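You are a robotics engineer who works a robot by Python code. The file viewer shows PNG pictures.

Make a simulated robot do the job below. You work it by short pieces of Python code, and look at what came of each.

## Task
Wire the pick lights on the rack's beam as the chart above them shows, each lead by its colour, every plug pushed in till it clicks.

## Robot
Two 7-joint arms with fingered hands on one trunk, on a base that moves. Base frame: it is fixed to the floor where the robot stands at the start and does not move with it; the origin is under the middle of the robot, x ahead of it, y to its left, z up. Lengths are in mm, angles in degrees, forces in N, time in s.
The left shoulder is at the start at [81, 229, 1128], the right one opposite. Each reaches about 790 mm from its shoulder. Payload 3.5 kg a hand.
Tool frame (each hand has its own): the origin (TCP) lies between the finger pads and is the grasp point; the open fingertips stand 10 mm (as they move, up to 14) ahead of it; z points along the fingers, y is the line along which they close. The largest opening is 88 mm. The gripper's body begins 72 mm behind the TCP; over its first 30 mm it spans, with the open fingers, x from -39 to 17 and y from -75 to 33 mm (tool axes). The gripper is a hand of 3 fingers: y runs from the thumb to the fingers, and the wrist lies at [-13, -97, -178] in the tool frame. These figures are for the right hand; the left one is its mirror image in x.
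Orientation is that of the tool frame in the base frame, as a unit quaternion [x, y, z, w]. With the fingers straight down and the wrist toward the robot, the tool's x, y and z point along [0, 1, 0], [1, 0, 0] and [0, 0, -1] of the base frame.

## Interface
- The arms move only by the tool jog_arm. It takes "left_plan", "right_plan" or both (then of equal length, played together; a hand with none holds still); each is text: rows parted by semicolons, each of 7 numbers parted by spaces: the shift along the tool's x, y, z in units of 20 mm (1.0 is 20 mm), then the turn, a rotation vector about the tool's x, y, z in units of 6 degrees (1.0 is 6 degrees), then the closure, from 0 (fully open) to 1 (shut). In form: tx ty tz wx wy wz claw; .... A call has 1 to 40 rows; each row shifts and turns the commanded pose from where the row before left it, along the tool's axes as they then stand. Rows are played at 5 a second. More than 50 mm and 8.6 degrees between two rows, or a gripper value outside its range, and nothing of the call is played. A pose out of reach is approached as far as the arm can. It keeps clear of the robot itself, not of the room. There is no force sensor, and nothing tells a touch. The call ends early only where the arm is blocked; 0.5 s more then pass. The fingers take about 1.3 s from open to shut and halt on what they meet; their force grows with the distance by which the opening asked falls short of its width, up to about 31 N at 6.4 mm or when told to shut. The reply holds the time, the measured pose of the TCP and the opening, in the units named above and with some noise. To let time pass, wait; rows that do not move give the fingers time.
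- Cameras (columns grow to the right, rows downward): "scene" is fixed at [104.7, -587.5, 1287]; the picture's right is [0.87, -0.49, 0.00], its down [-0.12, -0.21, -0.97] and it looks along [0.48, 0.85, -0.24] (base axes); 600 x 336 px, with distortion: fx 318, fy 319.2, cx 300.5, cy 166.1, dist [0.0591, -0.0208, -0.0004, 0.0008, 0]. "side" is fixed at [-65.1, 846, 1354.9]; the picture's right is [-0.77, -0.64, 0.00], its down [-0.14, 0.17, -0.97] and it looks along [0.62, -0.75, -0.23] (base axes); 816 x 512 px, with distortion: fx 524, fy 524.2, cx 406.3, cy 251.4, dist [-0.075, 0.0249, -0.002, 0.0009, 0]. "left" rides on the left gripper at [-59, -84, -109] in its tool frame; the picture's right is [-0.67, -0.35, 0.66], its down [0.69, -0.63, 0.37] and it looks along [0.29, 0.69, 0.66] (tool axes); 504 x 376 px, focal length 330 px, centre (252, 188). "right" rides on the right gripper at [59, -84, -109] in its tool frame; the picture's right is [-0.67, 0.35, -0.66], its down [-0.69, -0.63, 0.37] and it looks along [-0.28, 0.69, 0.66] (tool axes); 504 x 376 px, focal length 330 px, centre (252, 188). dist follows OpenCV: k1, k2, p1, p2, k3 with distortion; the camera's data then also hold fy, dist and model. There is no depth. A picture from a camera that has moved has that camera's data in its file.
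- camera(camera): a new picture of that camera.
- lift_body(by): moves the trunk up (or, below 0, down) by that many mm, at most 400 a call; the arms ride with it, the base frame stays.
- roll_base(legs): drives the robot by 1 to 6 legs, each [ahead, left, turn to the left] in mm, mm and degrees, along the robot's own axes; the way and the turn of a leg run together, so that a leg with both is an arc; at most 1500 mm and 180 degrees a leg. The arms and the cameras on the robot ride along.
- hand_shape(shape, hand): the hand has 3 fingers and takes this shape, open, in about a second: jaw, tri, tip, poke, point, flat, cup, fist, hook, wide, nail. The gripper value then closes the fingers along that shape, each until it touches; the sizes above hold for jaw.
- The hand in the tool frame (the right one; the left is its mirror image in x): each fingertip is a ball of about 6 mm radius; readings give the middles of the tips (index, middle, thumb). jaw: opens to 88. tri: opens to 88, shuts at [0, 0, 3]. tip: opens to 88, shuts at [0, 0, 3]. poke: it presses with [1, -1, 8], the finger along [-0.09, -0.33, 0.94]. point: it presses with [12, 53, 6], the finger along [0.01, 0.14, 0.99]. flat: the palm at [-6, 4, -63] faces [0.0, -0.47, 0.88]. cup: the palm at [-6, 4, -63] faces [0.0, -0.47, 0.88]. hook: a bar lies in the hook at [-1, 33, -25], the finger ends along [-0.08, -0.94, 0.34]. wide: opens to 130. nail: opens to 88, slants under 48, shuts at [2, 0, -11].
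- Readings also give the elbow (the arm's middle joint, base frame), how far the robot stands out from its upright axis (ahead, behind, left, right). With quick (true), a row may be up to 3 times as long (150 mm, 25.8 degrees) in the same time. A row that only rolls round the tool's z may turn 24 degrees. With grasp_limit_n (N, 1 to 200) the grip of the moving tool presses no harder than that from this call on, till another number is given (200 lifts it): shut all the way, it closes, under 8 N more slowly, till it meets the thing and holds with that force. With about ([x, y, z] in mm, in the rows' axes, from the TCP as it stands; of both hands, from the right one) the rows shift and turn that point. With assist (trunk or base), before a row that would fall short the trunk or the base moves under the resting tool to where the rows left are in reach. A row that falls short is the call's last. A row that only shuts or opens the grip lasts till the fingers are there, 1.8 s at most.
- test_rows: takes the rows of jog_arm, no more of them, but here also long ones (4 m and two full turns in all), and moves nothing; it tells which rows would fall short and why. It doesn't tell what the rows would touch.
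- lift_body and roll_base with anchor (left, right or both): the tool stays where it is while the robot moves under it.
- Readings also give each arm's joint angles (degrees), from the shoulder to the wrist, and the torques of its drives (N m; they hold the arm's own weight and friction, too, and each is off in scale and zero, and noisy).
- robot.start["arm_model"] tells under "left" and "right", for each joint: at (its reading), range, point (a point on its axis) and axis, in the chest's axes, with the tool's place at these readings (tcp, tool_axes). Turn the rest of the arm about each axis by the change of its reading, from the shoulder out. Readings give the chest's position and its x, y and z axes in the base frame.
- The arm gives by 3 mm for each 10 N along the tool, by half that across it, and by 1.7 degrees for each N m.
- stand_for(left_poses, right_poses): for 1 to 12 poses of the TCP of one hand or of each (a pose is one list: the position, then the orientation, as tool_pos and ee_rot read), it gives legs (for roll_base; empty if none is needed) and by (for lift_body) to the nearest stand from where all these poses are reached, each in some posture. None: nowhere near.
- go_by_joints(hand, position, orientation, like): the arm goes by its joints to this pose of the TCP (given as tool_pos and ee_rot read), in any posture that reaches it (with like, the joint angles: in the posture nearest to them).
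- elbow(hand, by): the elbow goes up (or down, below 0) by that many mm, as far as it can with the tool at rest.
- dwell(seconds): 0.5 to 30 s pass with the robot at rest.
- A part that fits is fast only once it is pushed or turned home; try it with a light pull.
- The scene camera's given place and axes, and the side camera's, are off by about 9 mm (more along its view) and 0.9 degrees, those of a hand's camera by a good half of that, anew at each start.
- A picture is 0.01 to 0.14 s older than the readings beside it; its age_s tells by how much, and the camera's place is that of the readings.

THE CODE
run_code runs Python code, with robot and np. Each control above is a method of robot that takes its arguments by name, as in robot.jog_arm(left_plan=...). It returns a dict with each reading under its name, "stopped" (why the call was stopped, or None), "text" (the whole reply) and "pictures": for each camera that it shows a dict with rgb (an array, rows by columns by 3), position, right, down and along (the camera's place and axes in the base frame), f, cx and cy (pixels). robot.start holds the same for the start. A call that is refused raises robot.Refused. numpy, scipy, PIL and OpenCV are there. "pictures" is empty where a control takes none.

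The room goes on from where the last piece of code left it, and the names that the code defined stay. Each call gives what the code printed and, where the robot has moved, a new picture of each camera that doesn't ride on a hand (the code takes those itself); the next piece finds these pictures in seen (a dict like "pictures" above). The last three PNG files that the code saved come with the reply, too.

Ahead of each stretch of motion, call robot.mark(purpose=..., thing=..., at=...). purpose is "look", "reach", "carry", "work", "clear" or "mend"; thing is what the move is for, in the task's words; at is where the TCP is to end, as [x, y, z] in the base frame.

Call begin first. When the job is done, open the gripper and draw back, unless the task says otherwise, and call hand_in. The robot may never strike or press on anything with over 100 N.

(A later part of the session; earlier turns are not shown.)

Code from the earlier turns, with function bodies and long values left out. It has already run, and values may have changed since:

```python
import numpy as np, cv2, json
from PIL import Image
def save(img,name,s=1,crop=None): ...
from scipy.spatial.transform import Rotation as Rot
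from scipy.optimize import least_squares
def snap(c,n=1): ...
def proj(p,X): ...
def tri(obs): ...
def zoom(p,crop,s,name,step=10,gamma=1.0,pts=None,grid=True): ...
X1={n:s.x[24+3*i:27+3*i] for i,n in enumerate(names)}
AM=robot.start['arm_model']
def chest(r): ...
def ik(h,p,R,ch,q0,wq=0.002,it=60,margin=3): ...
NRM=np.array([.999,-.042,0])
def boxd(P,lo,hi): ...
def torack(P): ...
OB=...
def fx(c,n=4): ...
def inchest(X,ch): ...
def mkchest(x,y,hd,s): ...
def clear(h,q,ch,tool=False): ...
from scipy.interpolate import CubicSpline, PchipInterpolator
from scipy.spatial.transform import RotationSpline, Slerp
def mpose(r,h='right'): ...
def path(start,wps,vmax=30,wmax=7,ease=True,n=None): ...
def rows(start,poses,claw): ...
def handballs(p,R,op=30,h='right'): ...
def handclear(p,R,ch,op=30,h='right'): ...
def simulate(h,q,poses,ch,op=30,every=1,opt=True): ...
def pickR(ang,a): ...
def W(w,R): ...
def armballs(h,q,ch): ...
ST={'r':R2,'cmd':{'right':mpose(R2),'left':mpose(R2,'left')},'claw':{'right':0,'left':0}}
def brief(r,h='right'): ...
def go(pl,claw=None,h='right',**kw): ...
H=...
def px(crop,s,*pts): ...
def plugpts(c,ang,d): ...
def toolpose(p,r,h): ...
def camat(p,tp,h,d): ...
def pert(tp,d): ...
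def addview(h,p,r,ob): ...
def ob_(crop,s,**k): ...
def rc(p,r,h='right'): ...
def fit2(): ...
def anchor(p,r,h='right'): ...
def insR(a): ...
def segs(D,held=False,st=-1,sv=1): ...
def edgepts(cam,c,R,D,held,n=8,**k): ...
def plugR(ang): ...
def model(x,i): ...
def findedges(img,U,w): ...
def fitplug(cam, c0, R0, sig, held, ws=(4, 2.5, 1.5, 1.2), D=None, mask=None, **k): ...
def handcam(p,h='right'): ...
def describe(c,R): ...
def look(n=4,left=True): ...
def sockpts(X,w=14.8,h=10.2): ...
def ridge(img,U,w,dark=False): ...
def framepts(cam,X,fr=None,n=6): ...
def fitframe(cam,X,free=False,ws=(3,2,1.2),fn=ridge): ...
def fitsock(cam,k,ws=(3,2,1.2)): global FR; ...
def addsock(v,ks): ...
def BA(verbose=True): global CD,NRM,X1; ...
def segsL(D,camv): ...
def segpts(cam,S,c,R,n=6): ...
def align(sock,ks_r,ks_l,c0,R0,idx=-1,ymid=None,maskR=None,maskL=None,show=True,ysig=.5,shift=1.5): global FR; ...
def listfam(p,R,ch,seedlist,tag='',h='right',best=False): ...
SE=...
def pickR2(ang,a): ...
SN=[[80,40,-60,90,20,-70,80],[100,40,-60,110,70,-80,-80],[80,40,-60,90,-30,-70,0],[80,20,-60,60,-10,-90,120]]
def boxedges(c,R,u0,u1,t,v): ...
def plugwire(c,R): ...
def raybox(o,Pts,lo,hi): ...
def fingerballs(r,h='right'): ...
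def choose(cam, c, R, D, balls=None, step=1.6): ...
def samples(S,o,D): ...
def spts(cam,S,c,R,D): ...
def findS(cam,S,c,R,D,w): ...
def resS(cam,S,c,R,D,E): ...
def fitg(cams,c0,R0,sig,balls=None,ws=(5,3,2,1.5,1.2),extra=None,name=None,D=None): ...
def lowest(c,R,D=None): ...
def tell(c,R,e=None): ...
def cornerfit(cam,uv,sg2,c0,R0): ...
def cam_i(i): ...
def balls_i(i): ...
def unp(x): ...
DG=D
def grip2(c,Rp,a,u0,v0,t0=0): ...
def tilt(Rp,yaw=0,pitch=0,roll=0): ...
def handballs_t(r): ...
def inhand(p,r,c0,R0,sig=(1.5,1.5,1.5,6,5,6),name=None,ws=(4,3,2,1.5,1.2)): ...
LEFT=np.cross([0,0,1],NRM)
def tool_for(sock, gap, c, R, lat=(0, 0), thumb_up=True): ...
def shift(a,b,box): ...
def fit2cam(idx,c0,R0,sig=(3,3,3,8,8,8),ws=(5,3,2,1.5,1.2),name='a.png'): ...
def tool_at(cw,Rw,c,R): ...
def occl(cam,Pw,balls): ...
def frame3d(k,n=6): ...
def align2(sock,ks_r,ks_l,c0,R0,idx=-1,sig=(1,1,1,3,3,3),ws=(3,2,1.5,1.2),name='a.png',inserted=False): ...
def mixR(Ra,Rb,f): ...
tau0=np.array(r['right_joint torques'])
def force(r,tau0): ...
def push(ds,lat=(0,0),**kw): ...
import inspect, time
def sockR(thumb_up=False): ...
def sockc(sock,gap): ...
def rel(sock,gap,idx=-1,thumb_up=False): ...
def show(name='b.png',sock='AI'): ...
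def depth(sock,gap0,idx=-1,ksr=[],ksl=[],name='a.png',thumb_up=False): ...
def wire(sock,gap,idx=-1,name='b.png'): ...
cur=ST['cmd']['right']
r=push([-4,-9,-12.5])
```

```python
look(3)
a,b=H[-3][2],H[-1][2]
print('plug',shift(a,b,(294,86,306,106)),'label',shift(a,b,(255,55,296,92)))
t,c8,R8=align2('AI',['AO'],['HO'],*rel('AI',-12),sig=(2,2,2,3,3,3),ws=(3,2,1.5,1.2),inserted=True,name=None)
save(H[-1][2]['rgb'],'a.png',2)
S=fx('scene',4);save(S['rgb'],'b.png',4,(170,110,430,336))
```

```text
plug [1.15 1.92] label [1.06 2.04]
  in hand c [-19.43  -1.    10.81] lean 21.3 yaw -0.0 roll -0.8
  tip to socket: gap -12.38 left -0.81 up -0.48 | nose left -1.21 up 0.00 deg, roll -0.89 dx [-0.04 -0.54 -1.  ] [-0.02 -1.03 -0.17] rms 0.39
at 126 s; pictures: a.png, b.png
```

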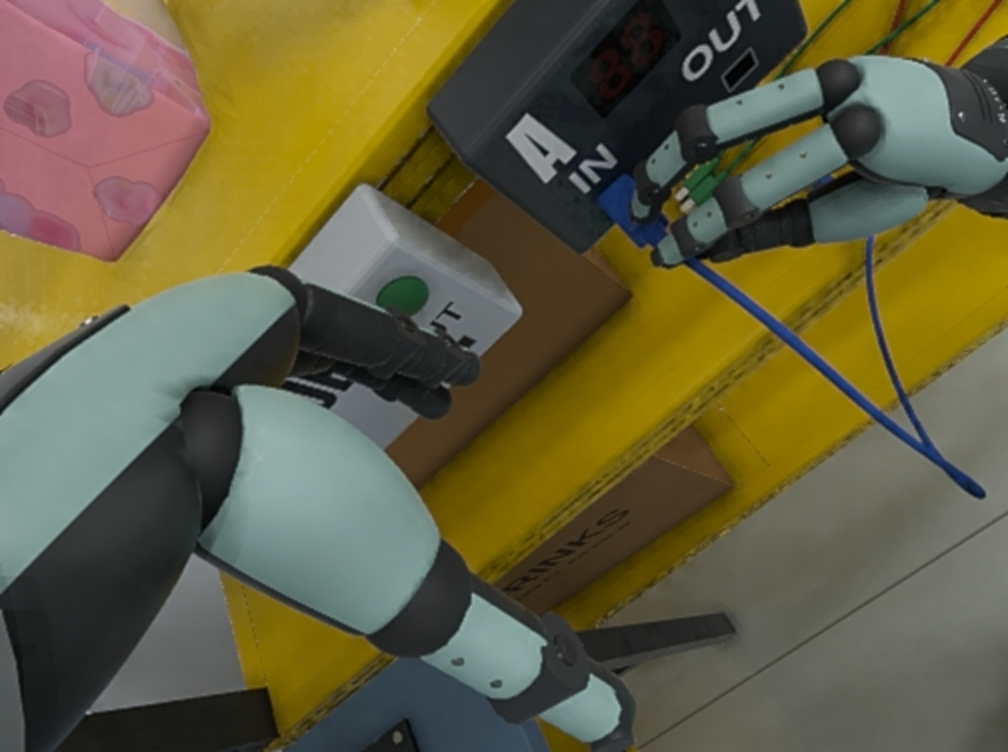

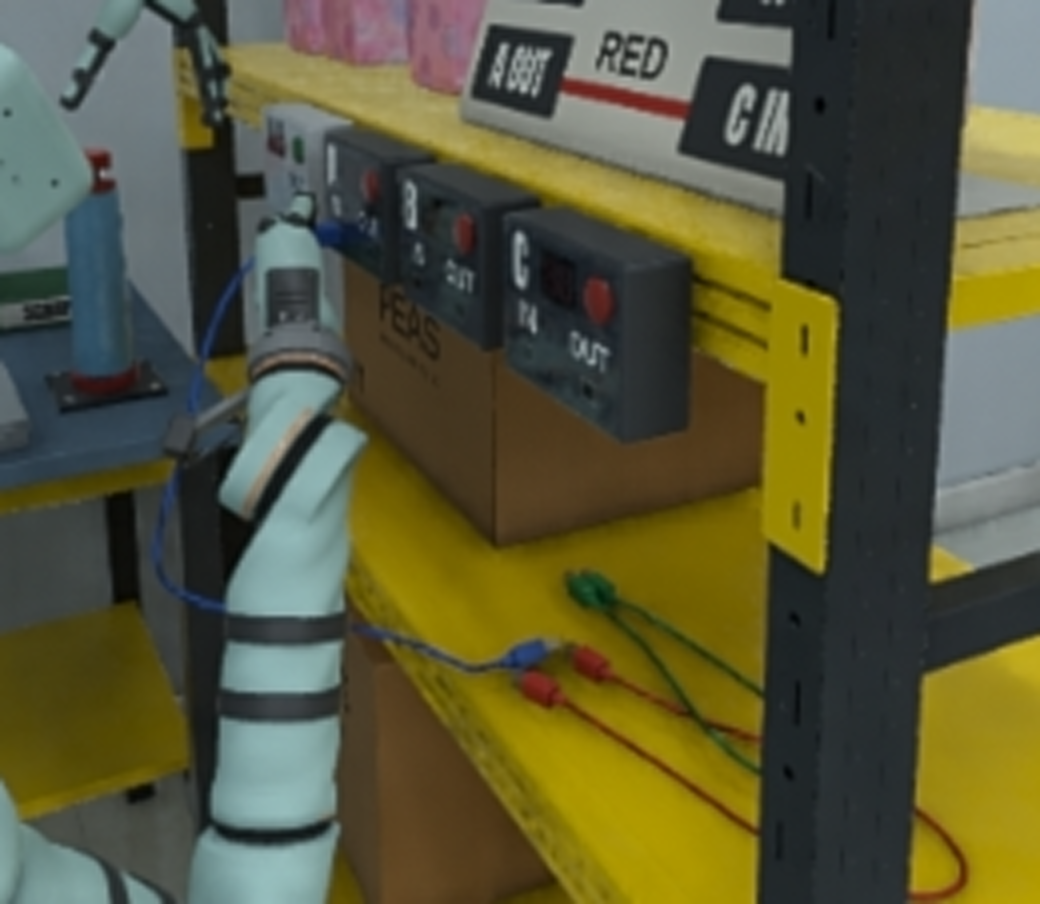

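```python
S=fx('scene',4);Sd=fx('side',4);p,r,pL=H[-1];camL=rc(pL,r,'left');camR=rc(p,r)
zoom(S,(190,150,340,310),6,'a.png',step=10,gamma=.8)
save(camR['rgb'],'b.png',2)
print(OB)
print(AM['right']['range'])
```

```text
{'units': ([429, -120, 1047], [475, 470, 1138]), 'upper': ([465, -215, 1085], [900, 1200, 1138]), 'lower': ([462, -215, 700], [900, 1200, 754]), 'post': ([458, -225, 0], [520, -165, 2000]), 'peas': ([580, 318, 750], [900, 800, 1020]), 'chart': ([490, -100, 1130], [620, 340, 1420]), 'top': ([458, -215, 1470], [900, 1200, 1550])}
[[-66.0, 170.0], [-23.0, 147.0], [-147.0, 147.0], [2.0, 144.0], [-164.0, 164.0], [-164.0, 164.0], [-172.0, 172.0]]
at 126 s; pictures: a.png, b.png
```

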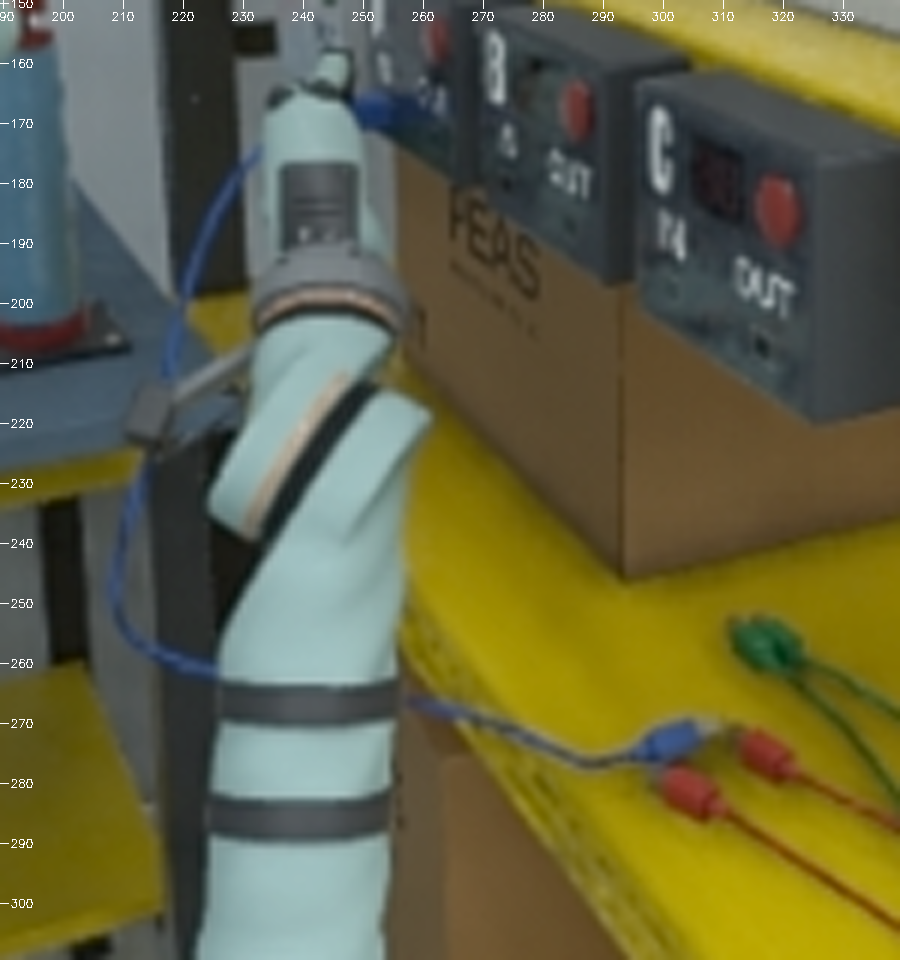

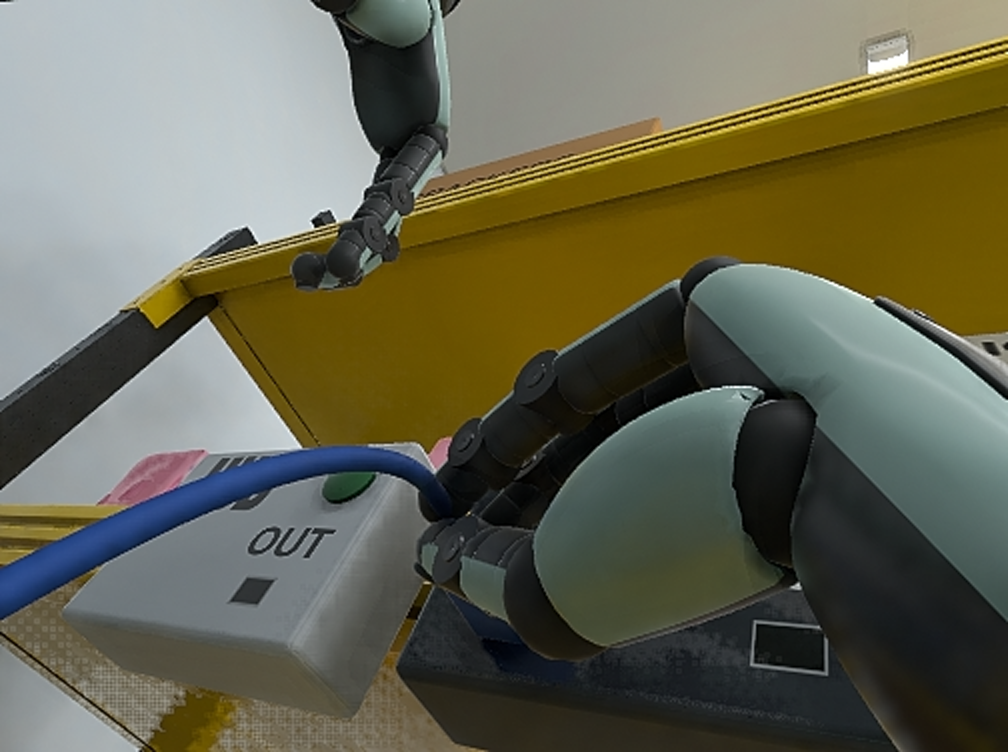

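```python
def densify(P_,n=200):
    P_=np.array(P_,float);d=np.r_[0,np.cumsum(np.linalg.norm(np.diff(P_,axis=0),axis=1))];return PchipInterpolator(d,P_)(np.linspace(0,d[-1],n))
cs_=densify([(240,170),(233,175),(222,192),(218,210),(212,235),(208,248),(212,257),(226,262),(258,267),(275,272),(288,277),(297,275)])
for uv in [(690,262),(760,318),(830,380),(900,432),(950,470),(982,492),(940,455),(905,400),(880,340),(870,270),(870,240)]:
    res_=[tri([(camL,np.array(uv)/2-.25),(S,q_)]) for q_ in cs_];e_=np.array([x[1][0] for x in res_])
    loc=[i for i in range(len(e_)) if e_[i]<4 and e_[i]<=e_[max(0,i-3):i+4].min()]
    print(uv,[res_[i][0].round().tolist() for i in loc][:4])
```

```text
(690, 262) [[393.0, 279.0, 1062.0]]
(760, 318) [[365.0, 276.0, 1043.0], [514.0, 262.0, 704.0]]
(830, 380) [[341.0, 273.0, 1009.0], [413.0, 263.0, 766.0]]
(900, 432) [[321.0, 267.0, 946.0], [350.0, 258.0, 796.0]]
(950, 470) [[303.0, 261.0, 893.0], [312.0, 256.0, 818.0]]
(982, 492) [[289.0, 256.0, 864.0], [289.0, 256.0, 862.0], [290.0, 255.0, 850.0]]
(940, 455) [[308.0, 260.0, 911.0], [322.0, 253.0, 813.0]]
(905, 400) [[325.0, 257.0, 972.0], [362.0, 242.0, 799.0]]
(880, 340) [[337.0, 252.0, 1021.0], [405.0, 222.0, 789.0]]
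(870, 270) [[349.0, 240.0, 1047.0], [453.0, 188.0, 774.0]]
(870, 240) [[354.0, 234.0, 1056.0], [475.0, 170.0, 764.0]]
at 126 s; pictures: none, as the robot has not moved
```

```python
CAB={'blue':densify([(393,279,1062),(365,276,1043),(341,273,1009),(321,267,946),(303,261,893),(289,256,855),(322,253,813),(362,242,799),(405,222,789),(453,188,774),(475,170,764),(515,125,758)],80)}
def cabclear(poses,q0,ch,op=30,every=1):
    q=np.array(q0,float);out=[]
    for i,(p,R) in enumerate(poses):
        q,e=ik('right',p,R,ch,q,margin=0);B=np.vstack([handballs(p,R,op),armballs('right',q,ch)])
        out.append({k:round((np.linalg.norm(B[:,None,:3]-C[None],axis=2)-B[:,3:]).min()) for k,C in CAB.items()})
    return {k:[o[k] for o in out] for k in CAB}
r=ST['r'];cur=ST['cmd']['right'];ch=chest(r);q0=r['right_joint angles']
Rg=pickR(88,27);print(Rg.T, np.degrees(Rot.from_matrix(Rg@cur[1].T).as_rotvec()))
def sl2(Ra,Rb,f): return Slerp([0,1],Rot.from_matrix([Ra,Rb]))(f).as_matrix()
wps=[(cur[0]-cur[1][:,2]*30+NRM*2,cur[1]),(np.array([385,190,1000.]),sl2(cur[1],Rg,.3)),(np.array([400,150,880.]),sl2(cur[1],Rg,.75)),(np.array([470,160,825.]),Rg),(np.array([600,205,800.]),Rg)]
pl=path(cur,wps,vmax=35,wmax=8)
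q=simulate('right',q0,pl,ch,every=1)
print(cabclear(pl,q0,ch))
print(robot.test_rows(right_plan=rows(cur,pl,.7))['text'])
```

```text
[[ 0.03  0.89  0.45]
 [ 1.   -0.03  0.  ]
 [ 0.02  0.45 -0.89]] [-28.76  86.93 -31.77]
1 [ 394.  261. 1066.] q [  56.   -3.  -16.  129. -146.   38.  159.] e 0 elb [239.   2. 714.] units 80 | units 29
2 [ 389.  236. 1062.] q [  53.   -8.  -12.  135. -153.   52.  158.] e 0 elb [221.  21. 708.] trunk 85 | units 32
3 [ 387.  218. 1046.] q [  50.  -13.   -9.  140. -163.   65.  157.] e 0 elb [201.  41. 705.] trunk 71 | units 31
4 [ 385.  203. 1024.] q [  49.   -1.  -10.  144. -164.   64.  172.] e 12 elb [213. -21. 693.] trunk 94 | units 30
5 [ 385.  191. 1002.] q [  47.   -1.   -8.  144. -164.   69.  172.] e 22 elb [205. -27. 688.] trunk 92 | units 39
6 [385. 181. 982.] q [  45.    0.   -5.  144. -164.   75.  172.] e 33 elb [201. -33. 685.] trunk 92 | units 41
7 [387. 171. 961.] q [  44.    1.   -3.  144. -164.   81.  172.] e 43 elb [196. -42. 682.] trunk 93 | units 46
8 [389. 163. 939.] q [  42.    3.   -0.  144. -164.   87.  172.] e 52 elb [190. -53. 679.] trunk 95 | units 58
9 [392. 156. 917.] q [  40.    4.    2.  144. -164.   91.  172.] e 60 elb [181. -64. 675.] trunk 96 | units 72
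10 [396. 151. 896.] q [  38.    6.    3.  144. -164.   95.  172.] e 70 elb [171. -74. 671.] trunk 96 | units 80
11 [401. 150. 876.] q [  35.    7.    4.  144. -164.   98.  172.] e 83 elb [159. -83. 667.] trunk 95 | units 88
12 [418. 152. 856.] q [  32.    7.    4.  144. -164.   98.  172.] e 100 elb [143. -89. 663.] trunk 92 | units 97
13 [444. 156. 838.] q [  47.   13.    2.  125. -164.  107.  172.] e 103 elb [ 223. -103.  697.] units 83 | lower 72
14 [471. 160. 825.] q [  56.   18.   -1.  113. -164.  112.  172.] e 111 elb [ 267. -111.  729.] units 62 | lower 57
15 [502. 168. 815.] q [  60.   17.   -2.  105. -164.  108.  172.] e 106 elb [ 281. -101.  740.] units 67 | lower 47
16 [533. 179. 807.] q [  64.   16.   -4.   96. -164.  104.  172.] e 101 elb [298. -87. 755.] lower 59 | lower 39
17 [564. 190. 802.] q [  70.   14.   -5.   85. -164.  100.  172.] e 96 elb [316. -72. 775.] lower 53 | lower 34
18 [589. 200. 800.] q [  75.   13.   -5.   76. -164.   96.  172.] e 92 elb [331. -57. 795.] lower 56 | lower 32
19 [600. 205. 800.] q [  77.   13.   -6.   72. -164.   95.  172.] e 90 elb [337. -50. 806.] lower 60 | lower 32
{'blue': [15, 35, 48, 62, 78, 92, 103, 112, 120, 114, 101, 83, 63, 47, 41, 48, 69, 85, 94]}
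right hand would fall short: row 4, 5, 6, 7, 8, 9, 10, 11, 12, 13, 14, 15, 16, 17, 18 (row 4: the arm would meet the robot's body; short by 24.0 mm and 7.0 degrees; another posture of the arm reaches the last pose; with assist the robot looks for a place from which the rows are in reach)
right fingertips at the last pose, as now bent (base frame): [[603.0, 212.0, 802.0], [610.0, 197.0, 792.0], [593.0, 207.0, 800.0]]
at 126 s; pictures: scene, side
```

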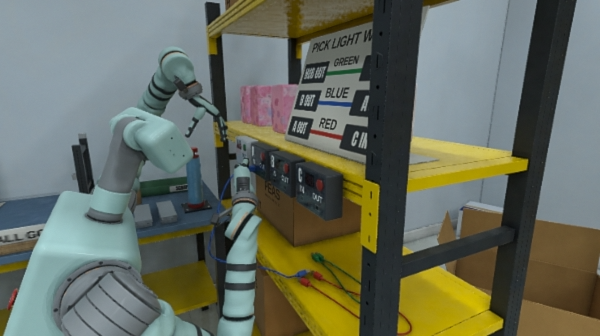

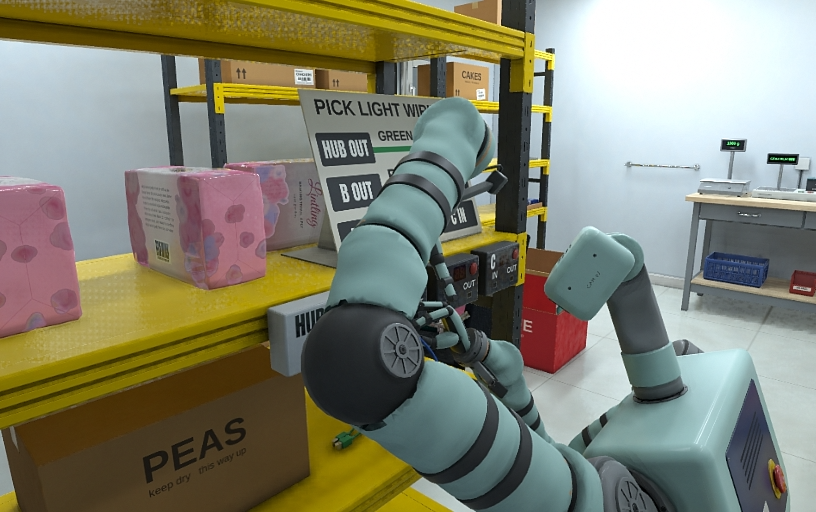

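```python
for i,h_ in enumerate(H):
    r_=h_[1];R_=mpose(r_,'right')[1]
    print(i,r_['time'],r_['right_tool_pos'],'z',R_[:,2].round(2),'y',R_[:,1].round(2),np.round(r_['right_joint angles']),r_['robot x, y, heading'],r_['chest position'])
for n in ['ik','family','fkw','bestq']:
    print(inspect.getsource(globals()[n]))
print(SE,SN)
```

```text
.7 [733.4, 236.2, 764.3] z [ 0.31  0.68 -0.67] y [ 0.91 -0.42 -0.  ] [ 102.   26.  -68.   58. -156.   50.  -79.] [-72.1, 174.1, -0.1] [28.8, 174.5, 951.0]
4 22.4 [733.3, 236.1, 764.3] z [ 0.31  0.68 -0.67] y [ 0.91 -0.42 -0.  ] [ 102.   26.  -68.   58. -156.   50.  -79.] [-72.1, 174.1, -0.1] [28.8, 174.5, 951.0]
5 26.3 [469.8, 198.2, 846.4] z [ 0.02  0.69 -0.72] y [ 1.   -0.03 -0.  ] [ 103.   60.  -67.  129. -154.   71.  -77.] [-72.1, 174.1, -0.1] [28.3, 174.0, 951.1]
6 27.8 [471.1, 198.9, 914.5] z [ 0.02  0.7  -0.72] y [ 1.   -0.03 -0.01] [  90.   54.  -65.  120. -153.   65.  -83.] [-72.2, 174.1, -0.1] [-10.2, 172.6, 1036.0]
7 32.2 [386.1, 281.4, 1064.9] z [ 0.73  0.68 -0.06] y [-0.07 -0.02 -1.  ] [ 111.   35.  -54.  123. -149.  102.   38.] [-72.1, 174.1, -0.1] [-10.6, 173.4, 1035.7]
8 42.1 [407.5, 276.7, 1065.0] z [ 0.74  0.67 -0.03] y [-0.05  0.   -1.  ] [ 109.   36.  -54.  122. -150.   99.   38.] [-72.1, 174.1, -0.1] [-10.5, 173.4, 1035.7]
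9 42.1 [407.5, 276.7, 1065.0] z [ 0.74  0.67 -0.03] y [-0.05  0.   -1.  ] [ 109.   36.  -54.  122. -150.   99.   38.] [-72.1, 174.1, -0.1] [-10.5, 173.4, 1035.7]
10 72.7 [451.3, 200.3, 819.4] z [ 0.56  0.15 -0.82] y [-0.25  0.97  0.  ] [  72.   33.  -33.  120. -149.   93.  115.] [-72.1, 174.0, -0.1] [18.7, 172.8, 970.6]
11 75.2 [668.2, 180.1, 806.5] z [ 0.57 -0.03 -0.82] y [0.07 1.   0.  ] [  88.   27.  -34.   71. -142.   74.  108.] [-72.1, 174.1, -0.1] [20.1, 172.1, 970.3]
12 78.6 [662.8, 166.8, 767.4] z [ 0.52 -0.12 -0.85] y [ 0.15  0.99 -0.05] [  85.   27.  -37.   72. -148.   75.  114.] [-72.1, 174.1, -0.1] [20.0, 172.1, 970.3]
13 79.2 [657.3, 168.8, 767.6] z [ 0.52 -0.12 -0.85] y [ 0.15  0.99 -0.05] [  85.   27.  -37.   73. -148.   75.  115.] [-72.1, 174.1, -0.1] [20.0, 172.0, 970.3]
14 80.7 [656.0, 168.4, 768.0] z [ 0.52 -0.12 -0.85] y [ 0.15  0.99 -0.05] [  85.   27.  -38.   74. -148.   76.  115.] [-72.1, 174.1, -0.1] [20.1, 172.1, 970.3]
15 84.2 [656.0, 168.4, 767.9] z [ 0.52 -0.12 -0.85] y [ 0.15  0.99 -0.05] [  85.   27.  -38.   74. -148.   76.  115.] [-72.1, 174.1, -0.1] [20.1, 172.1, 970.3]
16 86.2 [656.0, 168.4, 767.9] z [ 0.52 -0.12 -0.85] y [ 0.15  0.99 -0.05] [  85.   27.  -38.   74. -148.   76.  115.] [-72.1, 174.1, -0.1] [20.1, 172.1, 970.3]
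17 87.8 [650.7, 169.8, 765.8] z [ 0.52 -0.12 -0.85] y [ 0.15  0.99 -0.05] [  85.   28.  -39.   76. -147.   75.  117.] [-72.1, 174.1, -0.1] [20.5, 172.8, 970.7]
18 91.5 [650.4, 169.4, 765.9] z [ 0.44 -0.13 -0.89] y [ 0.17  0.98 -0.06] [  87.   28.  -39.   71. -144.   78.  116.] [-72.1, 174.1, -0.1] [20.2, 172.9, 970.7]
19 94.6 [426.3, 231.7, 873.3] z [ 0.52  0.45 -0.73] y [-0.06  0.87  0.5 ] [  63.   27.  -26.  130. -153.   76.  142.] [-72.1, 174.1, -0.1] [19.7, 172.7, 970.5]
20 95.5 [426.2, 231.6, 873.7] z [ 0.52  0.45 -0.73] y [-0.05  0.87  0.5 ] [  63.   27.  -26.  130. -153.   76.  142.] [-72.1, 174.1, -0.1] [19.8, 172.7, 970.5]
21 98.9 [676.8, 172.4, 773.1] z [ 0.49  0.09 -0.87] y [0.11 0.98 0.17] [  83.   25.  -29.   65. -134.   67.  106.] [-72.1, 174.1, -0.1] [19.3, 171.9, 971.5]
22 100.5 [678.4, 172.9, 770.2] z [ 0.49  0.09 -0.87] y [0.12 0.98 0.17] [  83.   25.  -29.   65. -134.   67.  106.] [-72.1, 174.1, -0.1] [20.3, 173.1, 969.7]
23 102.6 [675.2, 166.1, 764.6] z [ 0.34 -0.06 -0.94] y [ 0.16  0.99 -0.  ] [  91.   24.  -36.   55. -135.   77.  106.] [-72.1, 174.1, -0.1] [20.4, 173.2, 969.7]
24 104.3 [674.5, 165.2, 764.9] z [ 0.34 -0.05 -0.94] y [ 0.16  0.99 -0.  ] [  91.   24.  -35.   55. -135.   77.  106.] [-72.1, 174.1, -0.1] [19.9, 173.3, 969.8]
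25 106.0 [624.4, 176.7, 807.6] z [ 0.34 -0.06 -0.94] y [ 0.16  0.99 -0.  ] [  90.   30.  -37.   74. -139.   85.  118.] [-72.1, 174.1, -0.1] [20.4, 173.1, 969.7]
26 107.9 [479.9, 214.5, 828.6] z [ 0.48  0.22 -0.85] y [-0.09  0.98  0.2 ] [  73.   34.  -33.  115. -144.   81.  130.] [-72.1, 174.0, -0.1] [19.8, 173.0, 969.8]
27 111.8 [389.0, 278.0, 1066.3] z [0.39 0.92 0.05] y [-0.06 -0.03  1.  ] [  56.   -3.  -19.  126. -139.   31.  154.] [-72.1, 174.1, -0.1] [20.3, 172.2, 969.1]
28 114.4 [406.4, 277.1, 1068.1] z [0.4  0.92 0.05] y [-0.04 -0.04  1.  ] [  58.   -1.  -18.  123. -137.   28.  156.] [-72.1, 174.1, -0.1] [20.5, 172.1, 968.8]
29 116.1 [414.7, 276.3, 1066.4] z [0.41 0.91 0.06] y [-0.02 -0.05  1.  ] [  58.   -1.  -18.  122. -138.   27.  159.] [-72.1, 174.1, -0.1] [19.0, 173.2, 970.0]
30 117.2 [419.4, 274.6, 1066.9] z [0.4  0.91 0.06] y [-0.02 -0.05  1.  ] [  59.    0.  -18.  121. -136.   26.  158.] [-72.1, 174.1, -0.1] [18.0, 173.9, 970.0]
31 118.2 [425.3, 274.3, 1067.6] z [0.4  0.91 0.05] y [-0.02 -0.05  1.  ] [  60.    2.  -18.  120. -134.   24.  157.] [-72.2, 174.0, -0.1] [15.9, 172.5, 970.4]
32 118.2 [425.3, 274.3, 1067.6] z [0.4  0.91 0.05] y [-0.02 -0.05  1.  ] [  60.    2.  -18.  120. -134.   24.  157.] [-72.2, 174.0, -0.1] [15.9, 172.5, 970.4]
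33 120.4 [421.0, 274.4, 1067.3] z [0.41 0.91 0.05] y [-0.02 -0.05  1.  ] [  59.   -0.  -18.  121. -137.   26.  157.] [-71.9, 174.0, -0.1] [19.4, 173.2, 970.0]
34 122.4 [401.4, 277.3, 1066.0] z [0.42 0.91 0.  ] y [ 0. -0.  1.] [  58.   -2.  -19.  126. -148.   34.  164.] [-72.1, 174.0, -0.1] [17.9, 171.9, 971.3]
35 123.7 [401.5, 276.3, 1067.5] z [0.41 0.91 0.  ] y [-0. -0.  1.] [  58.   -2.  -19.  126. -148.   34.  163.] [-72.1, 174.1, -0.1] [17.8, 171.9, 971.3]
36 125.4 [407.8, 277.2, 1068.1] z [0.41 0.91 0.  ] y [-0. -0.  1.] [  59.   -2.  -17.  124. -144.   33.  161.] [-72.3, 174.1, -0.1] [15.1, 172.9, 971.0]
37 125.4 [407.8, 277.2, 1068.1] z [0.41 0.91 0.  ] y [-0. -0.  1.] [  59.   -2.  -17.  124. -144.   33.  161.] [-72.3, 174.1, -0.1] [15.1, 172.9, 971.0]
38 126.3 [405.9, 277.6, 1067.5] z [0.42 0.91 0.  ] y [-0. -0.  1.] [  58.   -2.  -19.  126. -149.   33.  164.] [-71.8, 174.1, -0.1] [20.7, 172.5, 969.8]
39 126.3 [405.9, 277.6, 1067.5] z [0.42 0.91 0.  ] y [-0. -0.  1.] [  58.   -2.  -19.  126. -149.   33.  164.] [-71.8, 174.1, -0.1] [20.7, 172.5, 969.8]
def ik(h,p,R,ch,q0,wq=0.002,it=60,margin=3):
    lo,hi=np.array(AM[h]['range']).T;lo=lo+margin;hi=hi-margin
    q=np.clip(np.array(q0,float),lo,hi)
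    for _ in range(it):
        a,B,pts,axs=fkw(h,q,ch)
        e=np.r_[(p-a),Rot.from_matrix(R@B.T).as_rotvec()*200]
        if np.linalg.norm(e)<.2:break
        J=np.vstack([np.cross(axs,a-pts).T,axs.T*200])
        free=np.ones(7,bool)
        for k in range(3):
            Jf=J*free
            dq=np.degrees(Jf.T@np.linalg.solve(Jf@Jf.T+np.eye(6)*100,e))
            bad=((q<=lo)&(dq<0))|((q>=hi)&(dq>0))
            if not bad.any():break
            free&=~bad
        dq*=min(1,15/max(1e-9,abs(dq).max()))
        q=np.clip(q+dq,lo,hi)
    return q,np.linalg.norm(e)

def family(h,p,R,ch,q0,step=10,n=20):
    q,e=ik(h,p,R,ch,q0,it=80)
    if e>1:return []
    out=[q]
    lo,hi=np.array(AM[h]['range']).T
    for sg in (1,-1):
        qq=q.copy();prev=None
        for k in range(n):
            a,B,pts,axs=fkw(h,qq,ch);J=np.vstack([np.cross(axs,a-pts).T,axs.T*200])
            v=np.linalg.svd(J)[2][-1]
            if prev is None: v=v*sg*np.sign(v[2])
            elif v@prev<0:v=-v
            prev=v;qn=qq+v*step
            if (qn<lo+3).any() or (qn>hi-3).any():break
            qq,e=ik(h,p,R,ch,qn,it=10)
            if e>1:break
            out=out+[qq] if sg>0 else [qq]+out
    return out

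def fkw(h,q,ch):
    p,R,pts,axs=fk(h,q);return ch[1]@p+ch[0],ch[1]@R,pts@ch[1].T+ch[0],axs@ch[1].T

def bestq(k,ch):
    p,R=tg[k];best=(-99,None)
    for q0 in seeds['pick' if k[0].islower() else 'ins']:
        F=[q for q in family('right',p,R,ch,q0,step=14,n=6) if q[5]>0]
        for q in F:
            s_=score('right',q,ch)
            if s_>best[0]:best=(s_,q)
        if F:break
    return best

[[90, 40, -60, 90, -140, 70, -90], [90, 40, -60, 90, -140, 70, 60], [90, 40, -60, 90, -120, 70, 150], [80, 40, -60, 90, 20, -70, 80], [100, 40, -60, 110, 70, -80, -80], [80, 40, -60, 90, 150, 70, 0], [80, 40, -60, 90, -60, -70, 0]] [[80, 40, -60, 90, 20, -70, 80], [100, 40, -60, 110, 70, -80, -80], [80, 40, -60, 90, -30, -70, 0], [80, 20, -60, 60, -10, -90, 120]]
at 126 s; pictures: none, as the robot has not moved
```

```python
LO,HI=np.array(AM['right']['range']).T
_ax=np.array(AM['right']['axis'],float);_ax/=np.linalg.norm(_ax,axis=1)[:,None];_pt=np.array(AM['right']['point'],float);_at=np.array(AM['right']['at'],float)
print({k:(v if k not in('axis','point','range') else '') for k,v in AM['right'].items()})
```

```text
{'at': [159.63, 55.5, -76.48, 95.24, -112.32, 129.82, -149.3], 'range': '', 'point': '', 'axis': '', 'slides': [False, False, False, False, False, False, False], 'tcp': [254.1, -40.0, 276.5], 'tool_axes': [[-0.0005, 1.0, 0.0011], [0.9793, 0.0002, 0.2026], [0.2026, 0.0012, -0.9793]]}
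at 126 s; pictures: none, as the robot has not moved
```

```python
def fkv(Q,ch):
    Q=np.atleast_2d(Q);n=len(Q);R=np.tile(np.eye(3),(n,1,1));t=np.zeros((n,3));pts=[]
    for i in range(7):
        pts.append(R@_pt[i]+t);Ri=Rot.from_rotvec(_ax[i][None]*np.radians(Q[:,i]-_at[i])[:,None]).as_matrix()
        t=np.einsum('nij,nj->ni',R,_pt[i]-Ri@_pt[i])+t;R=R@Ri
    p=R@np.array(AM['right']['tcp'])+t;Rt=R@np.array(AM['right']['tool_axes']).T
    return p@ch[1].T+ch[0],ch[1]@Rt,np.stack(pts,1)@ch[1].T+ch[0]
def ballsv(Q,ch,op=26,plug=None):
    p,R,pts=fkv(Q,ch);HB=handballs(np.zeros(3),np.eye(3),op)
    if plug is not None: HB=np.vstack([HB,plug])
    Bh=np.einsum('nij,kj->nki',R,HB[:,:3])+p[:,None]
    tu=np.linspace(.5,1,3)[None,:,None];tf=np.linspace(.2,1,5)[None,:,None]
    Bu=pts[:,1,None]*(1-tu)+pts[:,3,None]*tu;Bf=pts[:,3,None]*(1-tf)+pts[:,5,None]*tf
    return p,R,np.concatenate([Bu,Bf,Bh],1),np.r_[[55]*3,[47]*5,HB[:,3]],pts
SELF={'trunk':([-65,-145,-260],[90,145,65]),'head':([-25,-80,185],[105,80,305]),'neck':([-20,-30,60],[50,30,200])}
XB={}
def clearv(B,rad,ch):
    Pp=torack(B);Pc=(B-ch[0])@ch[1];d={}
    for k,v in OB.items(): d[k]=(boxd(Pp.reshape(-1,3),*v).reshape(B.shape[:2])-rad).min(1)
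    for k,v in SELF.items(): d[k]=(boxd(Pc.reshape(-1,3),*v).reshape(B.shape[:2])-rad)[:,1:].min(1)
    for k,C in CAB.items(): d[k]=(np.linalg.norm(B[:,:,None]-C[None,None,::2],axis=3).min(2)-rad).min(1)
    for k,C in XB.items(): d[k]=((np.linalg.norm(B[:,:,None]-C[None,None,:,:3],axis=3)-C[:,3]).min(2)-rad).min(1)
    return d
from scipy.interpolate import BSpline
def plan(q0,goal,ch,qg,via=[],op=26,plug=None,mg={},nc=6,N=26,cost=None,wq=.35,pr=True):
    # B-spline in joint space from q0 to any posture at the goal pose
    k=3;kn=np.r_[[0]*k,np.linspace(0,1,nc+2-k+1),[1]*k];A=BSpline.design_matrix(np.linspace(0,1,N),kn,k).toarray()
    q0=np.array(q0,float);G=densify([q0]+list(via)+[qg],nc+2) if via else np.linspace(q0,qg,nc+2)
    M={'trunk':45,'head':45,'neck':40,**{k:30 for k in OB},**{k:25 for k in CAB},**{k:30 for k in XB},**mg}
    def ev(x):
        Q=A@np.vstack([q0,x.reshape(-1,7)]);return (Q,)+ballsv(Q,ch,op,plug)
    Q,p,R,B,rad,pts=ev(G[1:].ravel());qe,_=ik('right',*goal,ch,qg);d0=clearv(B[:1],rad,ch);d1=clearv(ballsv(qe,ch,op,plug)[2],rad,ch)
    s_=np.linspace(0,1,N);MM={k:np.minimum(M[k],np.minimum(d0[k][0]-1+s_*150,d1[k][0]-1+(1-s_)*150)) if k not in SELF else M[k] for k in d0}
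    def res(x):
        Q,p,R,B,rad,pts=ev(x);d=clearv(B,rad,ch);dr=Rot.from_matrix(np.einsum('nji,njk->nik',R[:-1],R[1:])).as_rotvec()
        out=[(p[-1]-goal[0])*8,Rot.from_matrix(R[-1]@goal[1].T).as_rotvec()*2500,np.diff(p,axis=0).ravel()*.35,np.diff(p,2,axis=0).ravel()*.8,dr.ravel()*80,np.diff(Q,axis=0).ravel()*wq,np.diff(pts[:,3],axis=0).ravel()*.15,np.maximum(0,LO+10-Q[1:]).ravel()*3,np.maximum(0,Q[1:]-HI+10).ravel()*3,np.maximum(0,22-Q[1:,5])*2]+[np.maximum(0,MM[k]-d[k])*1.5 for k in d]
        if cost: out.append(cost(p,R))
        return np.concatenate(out)
    s=least_squares(res,G[1:].ravel(),max_nfev=60,diff_step=1e-4);Q,p,R,B,rad,pts=ev(s.x);d=clearv(B,rad,ch)
    if pr:
        for i in range(0,N,2):
            m=sorted(d,key=lambda k:d[k][i])[:2];print(i,p[i].round(),'z',R[i][:,2].round(2),'y',R[i][:,1].round(2),Q[i].round(),'elb',pts[i,3].round(),[(k,round(d[k][i])) for k in m])
    L=np.linalg.norm(np.diff(p,axis=0),axis=1).sum();Tn=np.degrees(Rot.from_matrix(np.einsum('nji,njk->nik',R[:-1],R[1:])).magnitude()).sum()
    print('cost %.0f len %.0f turn %.0f'%(s.cost,L,Tn),Q[-1].round(),{k:round(v.min()) for k,v in d.items() if v.min()<45})
    return Q,[(a,b) for a,b in zip(p,R)]
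r=ST['r'];cur=ST['cmd']['right'];ch=chest(r);q0=r['right_joint angles']
p1=(cur[0]-cur[1][:,2]*30+NRM*2,cur[1]);q1,_=ik('right',*p1,ch,q0)
goal=(np.array([590,200,800.]),pickR(88,27))
t0=time.time()
Q,PL=plan(q1,goal,ch,[100,40,-65,95,-152,62,-78],via=[[70,25,-35,125,-140,90,90],[95,50,-60,125,-120,100,0]])
print(time.time()-t0)
chB=(ch[0]+[-78,66,0],ch[1]);q1B,_=ik('right',*p1,chB,q0)
QB,PLB=plan(q1B,goal,chB,[100,40,-65,75,-152,62,-78],via=[[70,25,-35,115,-140,90,90],[95,50,-60,115,-120,100,0]])
```

```text
0 [ 391.  251. 1066.] z [ 0.41  0.91 -0.  ] y [ 0. -0.  1.] [  56.    1.  -17.  131. -147.   36.  165.] elb [247. -20. 714.] [('blue', 21), ('units', 32)]
2 [ 395.  240. 1048.] z [ 0.43  0.9  -0.02] y [-0.29  0.16  0.94] [  56.    5.  -12.  128. -120.   42.  126.] elb [255. -42. 717.] [('blue', 24), ('units', 34)]
4 [ 400.  236. 1027.] z [ 0.43  0.9  -0.01] y [-0.58  0.28  0.77] [  58.   10.  -10.  123. -102.   52.   92.] elb [267. -64. 725.] [('blue', 30), ('units', 30)]
6 [ 407.  235. 1002.] z [0.4  0.91 0.03] y [-0.81  0.34  0.48] [ 61.  15. -10. 116. -92.  63.  61.] elb [283. -86. 740.] [('units', 32), ('blue', 45)]
8 [417. 235. 975.] z [0.34 0.94 0.07] y [-0.94  0.33  0.13] [ 65.  21. -13. 109. -88.  75.  34.] elb [ 301. -108.  762.] [('units', 38), ('blue', 60)]
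10 [430. 234. 947.] z [0.24 0.97 0.09] y [-0.93  0.26 -0.25] [ 69.  27. -18. 103. -89.  84.   8.] elb [ 318. -127.  789.] [('units', 34), ('upper', 72)]
12 [444. 232. 919.] z [0.12 0.99 0.08] y [-0.8   0.15 -0.59] [ 74.  32. -24.  99. -92.  90. -15.] elb [ 333. -143.  818.] [('units', 31), ('post', 60)]
14 [460. 229. 890.] z [-0.    1.    0.03] y [-0.54  0.02 -0.84] [ 79.  36. -32.  95. -97.  93. -36.] elb [ 343. -154.  847.] [('units', 30), ('post', 46)]
16 [480. 224. 864.] z [-0.12  0.99 -0.09] y [-0.19 -0.11 -0.97] [  84.   40.  -39.   93. -104.   92.  -55.] elb [ 352. -160.  873.] [('units', 30), ('post', 38)]
18 [502. 219. 841.] z [-0.21  0.94 -0.25] y [ 0.19 -0.22 -0.96] [  88.   42.  -46.   92. -111.   90.  -71.] elb [ 358. -161.  895.] [('units', 30), ('post', 35)]
20 [526. 213. 823.] z [-0.25  0.85 -0.46] y [ 0.55 -0.27 -0.79] [  92.   43.  -52.   92. -120.   85.  -85.] elb [ 363. -159.  913.] [('units', 30), ('post', 34)]
22 [551. 207. 811.] z [-0.21  0.72 -0.67] y [ 0.83 -0.24 -0.51] [  95.   43.  -58.   92. -130.   80.  -96.] elb [ 366. -156.  928.] [('post', 31), ('units', 31)]
24 [577. 202. 803.] z [-0.08  0.55 -0.83] y [ 0.98 -0.12 -0.17] [  98.   43.  -64.   93. -142.   75. -106.] elb [ 369. -152.  938.] [('post', 29), ('lower', 32)]
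cost 3818 len 359 turn 282 [  99.   43.  -67.   94. -148.   72. -110.] {'units': 30, 'lower': 32, 'post': 28, 'blue': 21}
9.735481977462769
0 [ 391.  251. 1066.] z [ 0.41  0.91 -0.  ] y [ 0. -0.  1.] [  61.   23.  -11.  120. -111.   21.  157.] elb [208. -58. 750.] [('blue', 21), ('units', 32)]
2 [ 388.  239. 1049.] z [ 0.5   0.86 -0.08] y [-0.25  0.24  0.94] [ 61.  31. -11. 120. -92.  26. 124.] elb [ 211. -100.  770.] [('blue', 24), ('units', 40)]
4 [ 387.  234. 1028.] z [ 0.58  0.81 -0.11] y [-0.48  0.45  0.75] [ 62.  39. -14. 120. -81.  31.  97.] elb [ 213. -134.  794.] [('blue', 25), ('units', 46)]
6 [ 388.  235. 1002.] z [ 0.62  0.78 -0.09] y [-0.67  0.59  0.45] [ 65.  47. -19. 118. -74.  37.  71.] elb [ 216. -160.  824.] [('blue', 31), ('units', 52)]
8 [393. 238. 974.] z [ 0.62  0.78 -0.04] y [-0.78  0.62  0.06] [ 70.  54. -27. 115. -68.  42.  44.] elb [ 221. -178.  859.] [('blue', 31), ('units', 46)]
10 [402. 240. 945.] z [0.57 0.82 0.02] y [-0.78  0.54 -0.33] [ 76.  59. -37. 112. -66.  47.  19.] elb [ 226. -187.  893.] [('units', 38), ('blue', 43)]
12 [415. 240. 915.] z [0.46 0.88 0.05] y [-0.64  0.38 -0.67] [ 84.  62. -48. 109. -68.  50.  -3.] elb [ 234. -187.  925.] [('units', 33), ('blue', 66)]
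14 [431. 237. 886.] z [0.33 0.94 0.02] y [-0.39  0.16 -0.91] [ 91.  63. -59. 106. -74.  52. -22.] elb [ 242. -181.  952.] [('units', 31), ('blue', 60)]
16 [452. 232. 861.] z [ 0.19  0.98 -0.09] y [-0.07 -0.07 -0.99] [ 98.  63. -68. 102. -83.  53. -38.] elb [ 251. -170.  973.] [('units', 30), ('blue', 42)]
18 [476. 225. 840.] z [ 0.07  0.97 -0.25] y [ 0.28 -0.26 -0.92] [103.  61. -75.  98. -92.  53. -54.] elb [ 260. -156.  988.] [('units', 30), ('blue', 40)]
20 [505. 219. 824.] z [-0.02  0.89 -0.45] y [ 0.61 -0.34 -0.72] [ 107.   58.  -80.   94. -102.   53.  -70.] elb [ 269. -139.  997.] [('units', 31), ('lower', 44)]
22 [537. 212. 813.] z [-0.06  0.76 -0.65] y [ 0.85 -0.31 -0.43] [ 110.   54.  -84.   87. -109.   52.  -88.] elb [ 278. -120. 1002.] [('units', 30), ('lower', 36)]
24 [572. 204. 804.] z [-0.03  0.56 -0.83] y [ 0.98 -0.15 -0.14] [ 111.   50.  -87.   80. -114.   48. -107.] elb [ 286.  -99. 1003.] [('units', 30), ('lower', 33)]
cost 4138 len 384 turn 295 [ 112.   48.  -89.   76. -116.   45. -116.] {'units': 30, 'lower': 32, 'blue': 21}
at 126 s; pictures: none, as the robot has not moved
```

```python
def leftview(d,targets,ref=-1):
    p,r,pL=H[ref];cam=dict(rc(pL,r,'left'));tp=toolpose(pL,r,'left');cam['position']=cam['position']+d
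    B=handballs(tp[0]+d,tp[1],88,'left')[:10]
    return {k:(proj(cam,X)[0].round().tolist(),bool(occl(cam,np.array([X]),B)[0]),round(np.linalg.norm(X-cam['position']))) for k,X in targets.items()},cam
for d in [(0,0,0),(-78,0,0),(-78,66,0),(-78,30,0)]:
    o,cam=leftview(np.array(d,float),{'HO':X1['HO']-NRM*5,'AO':X1['AO']-NRM*5,'BI':X1['BI'],'g':np.array([615,216,761.])});print(d,cam['position'].round(),o)
cI,RI=np.array([1.,-1,4]),None
def insT1(sock,gap,a=27): return grip2(sockc(sock,gap),sockR(True),a,-3.5,2.2)
for d in [(-78,66,0),(-78,0,0),(-100,66,0)]:
    chB=(ch[0]+d,ch[1])
    for sock,gap in [('HO',25),('HO',-12),('AO',25),('AO',-12)]:
        listfam(*insT1(sock,gap),chB,[[111,35,-54,123,-149,102,38]],str(d)+sock+str(gap))
    listfam(*grip2(np.array([614.5,216.5,761.3]),np.array([[0.035,1,0],[-1,.035,0],[0,0,1]]).T,27,-3.5,2.2),chB,[[103,40,-67,90,-154,60,-90]],'pick')
print(pickR(88,27).T,grip2(np.array([614.5,216.5,761.3]),np.array([[0.035,1,0],[-1,.035,0],[0,0,1]]).T,27,-3.5,2.2)[1].T,insT1('HO',0)[1].T)
```

```text
(0, 0, 0) [ 257.  286. 1289.] {'HO': ([233.0, 176.0], False, 302), 'AO': ([374.0, 37.0], True, 293), 'BI': ([469.0, -65.0], True, 325), 'g': ([353.0, 95.0], True, 642)}
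(-78, 0, 0) [ 179.  286. 1289.] {'HO': ([200.0, 126.0], True, 354), 'AO': ([315.0, -1.0], True, 345), 'BI': ([391.0, -90.0], True, 374), 'g': ([327.0, 73.0], True, 688)}
(-78, 66, 0) [ 179.  352. 1289.] {'HO': ([242.0, 77.0], True, 344), 'AO': ([373.0, -67.0], True, 365), 'BI': ([459.0, -169.0], True, 406), 'g': ([353.0, 45.0], True, 698)}
(-78, 30, 0) [ 179.  316. 1289.] {'HO': ([219.0, 104.0], True, 348), 'AO': ([341.0, -30.0], True, 353), 'BI': ([420.0, -125.0], True, 387), 'g': ([339.0, 61.0], True, 692)}
(-78, 66, 0)HO25 12 [ 126.   44.  -60.  104. -117.   71.   18.] sc 79 units 89 elb [ 283.  -51. 1078.] ok elbow z (950, 1223)
(-78, 66, 0)HO-12 13 [137.  48. -79.  97. -98.  53.  15.] sc 65 units 65 elb [ 260.  -55. 1127.] ok elbow z (949, 1223)
(-78, 66, 0)AO25 14 [  92.   43.  -12.  119. -138.  117.  -17.] sc 51 units 97 elb [ 282. -106.  931.] ok elbow z (903, 1169)
(-78, 66, 0)AO-12 15 [  97.   54.  -25.  112. -121.   96.  -12.] sc 65 units 65 elb [ 267. -145.  971.] ok elbow z (903, 1188)
pick 14 [ 102.   40.  -75.   65. -123.   50. -127.] sc 70 units 70 elb [298. -63. 946.] ok elbow z (858, 1068)
(-78, 0, 0)HO25 11 [ 130.   33.  -63.   94. -119.   70.   20.] sc 80 units 86 elb [ 286.  -54. 1087.] ok elbow z (980, 1224)
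(-78, 0, 0)HO-12 13 [ 135.   34.  -72.   86. -107.   60.   15.] sc 65 units 65 elb [ 277.  -55. 1108.] ok elbow z (960, 1219)
(-78, 0, 0)AO25 13 [ 103.   45.  -30.  115. -131.   98.   -1.] sc 57 units 91 elb [ 290. -160.  982.] ok elbow z (922, 1200)
(-78, 0, 0)AO-12 14 [132.  64. -74. 109. -93.  55.   7.] sc 65 units 65 elb [ 233. -206. 1110.] ok elbow z (921, 1210)
pick 13 [ 105.   29.  -75.   56. -126.   51. -124.] sc 71 units 71 elb [305. -71. 944.] ok elbow z (867, 1051)
(-100, 66, 0)HO25 12 [ 125.   43.  -60.  100. -115.   70.   13.] sc 88 units 101 elb [ 262.  -49. 1075.] ok elbow z (949, 1216)
(-100, 66, 0)HO-12 14 [137.  46. -79.  92. -95.  52.  10.] sc 65 units 65 elb [ 241.  -49. 1124.] ok elbow z (951, 1225)
(-100, 66, 0)AO25 14 [  94.   49.  -18.  114. -130.  106.  -15.] sc 59 units 101 elb [ 254. -126.  949.] ok elbow z (902, 1171)
(-100, 66, 0)AO-12 15 [135.  74. -82. 108. -79.  51.  -9.] sc 65 units 65 elb [ 176. -181. 1114.] ok elbow z (904, 1188)
pick 14 [ 103.   36.  -74.   55. -117.   49. -135.] sc 71 units 71 elb [280. -40. 944.] ok elbow z (871, 1048)
[[ 0.03  0.89  0.45]
 [ 1.   -0.03  0.  ]
 [ 0.02  0.45 -0.89]] [[ 0.03  0.89  0.45]
 [ 1.   -0.04 -0.  ]
 [ 0.02  0.45 -0.89]] [[ 0.87 -0.49  0.  ]
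 [-0.   -0.   -1.  ]
 [ 0.49  0.87  0.  ]]
at 126 s; pictures: none, as the robot has not moved
```

```python
cur=ST['cmd']['right']
p1=(cur[0]-cur[1][:,2]*45+NRM*6,cur[1])
robot.mark(purpose='clear',thing='blue plug in A IN',at=p1[0].round().tolist())
r=go([cur]+path(cur,[p1],n=3),0.7)
def roll(legs,**kw):
    b0=np.array(ST['r']['robot x, y, heading']);r=robot.roll_base(legs=legs,**kw);ST['r']=r
    p=snap('right',2);anchor(p,r);print('base',r['robot x, y, heading'],r['stopped']);brief(r);return r
robot.mark(purpose='reach',thing='green plug on the shelf',at=(p1[0]-[78,0,0]).round().tolist())
r=roll([[-78,0,0]])
p,pL=look(2)
save(pL['rgb'],'a.png',2)
```

```text
t 128.2 stopped None pos [389.4, 236.2, 1066.5] open 25.6 elb [240.9, -18.7, 711.6] 
  q [55.0, 0.9, -14.4, 133.2, -145.7, 38.9, 162.9] tau [8.76, -1.27, 0.63, 2.2, 0.15, -0.42, 0.01] chest [19.1, 171.9, 969.5] [-68.0, 386.0] {"right joints allow a turn about the tool's z of": [10.0, -30.0]}
  meas-cmd [ 0.45 -0.85  0.54] [ 0.27  0.11 -0.28]
base [-148.4, 168.3, 0.0] None
t 129.8 stopped None pos [312.1, 236.3, 1066.1] open 25.6 elb [161.8, -19.8, 712.8] 
  q [55.0, 1.0, -14.4, 133.1, -145.4, 38.7, 162.9] tau [9.62, -1.57, 0.95, 2.58, 0.02, -0.29, 0.09] chest [-58.5, 173.8, 969.4] [-68.0, 386.0] {}
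  meas-cmd [ 0.27 -0.82  0.22] [ 0.05 -0.01  0.02]
at 130 s; pictures: scene, side, a.png
```

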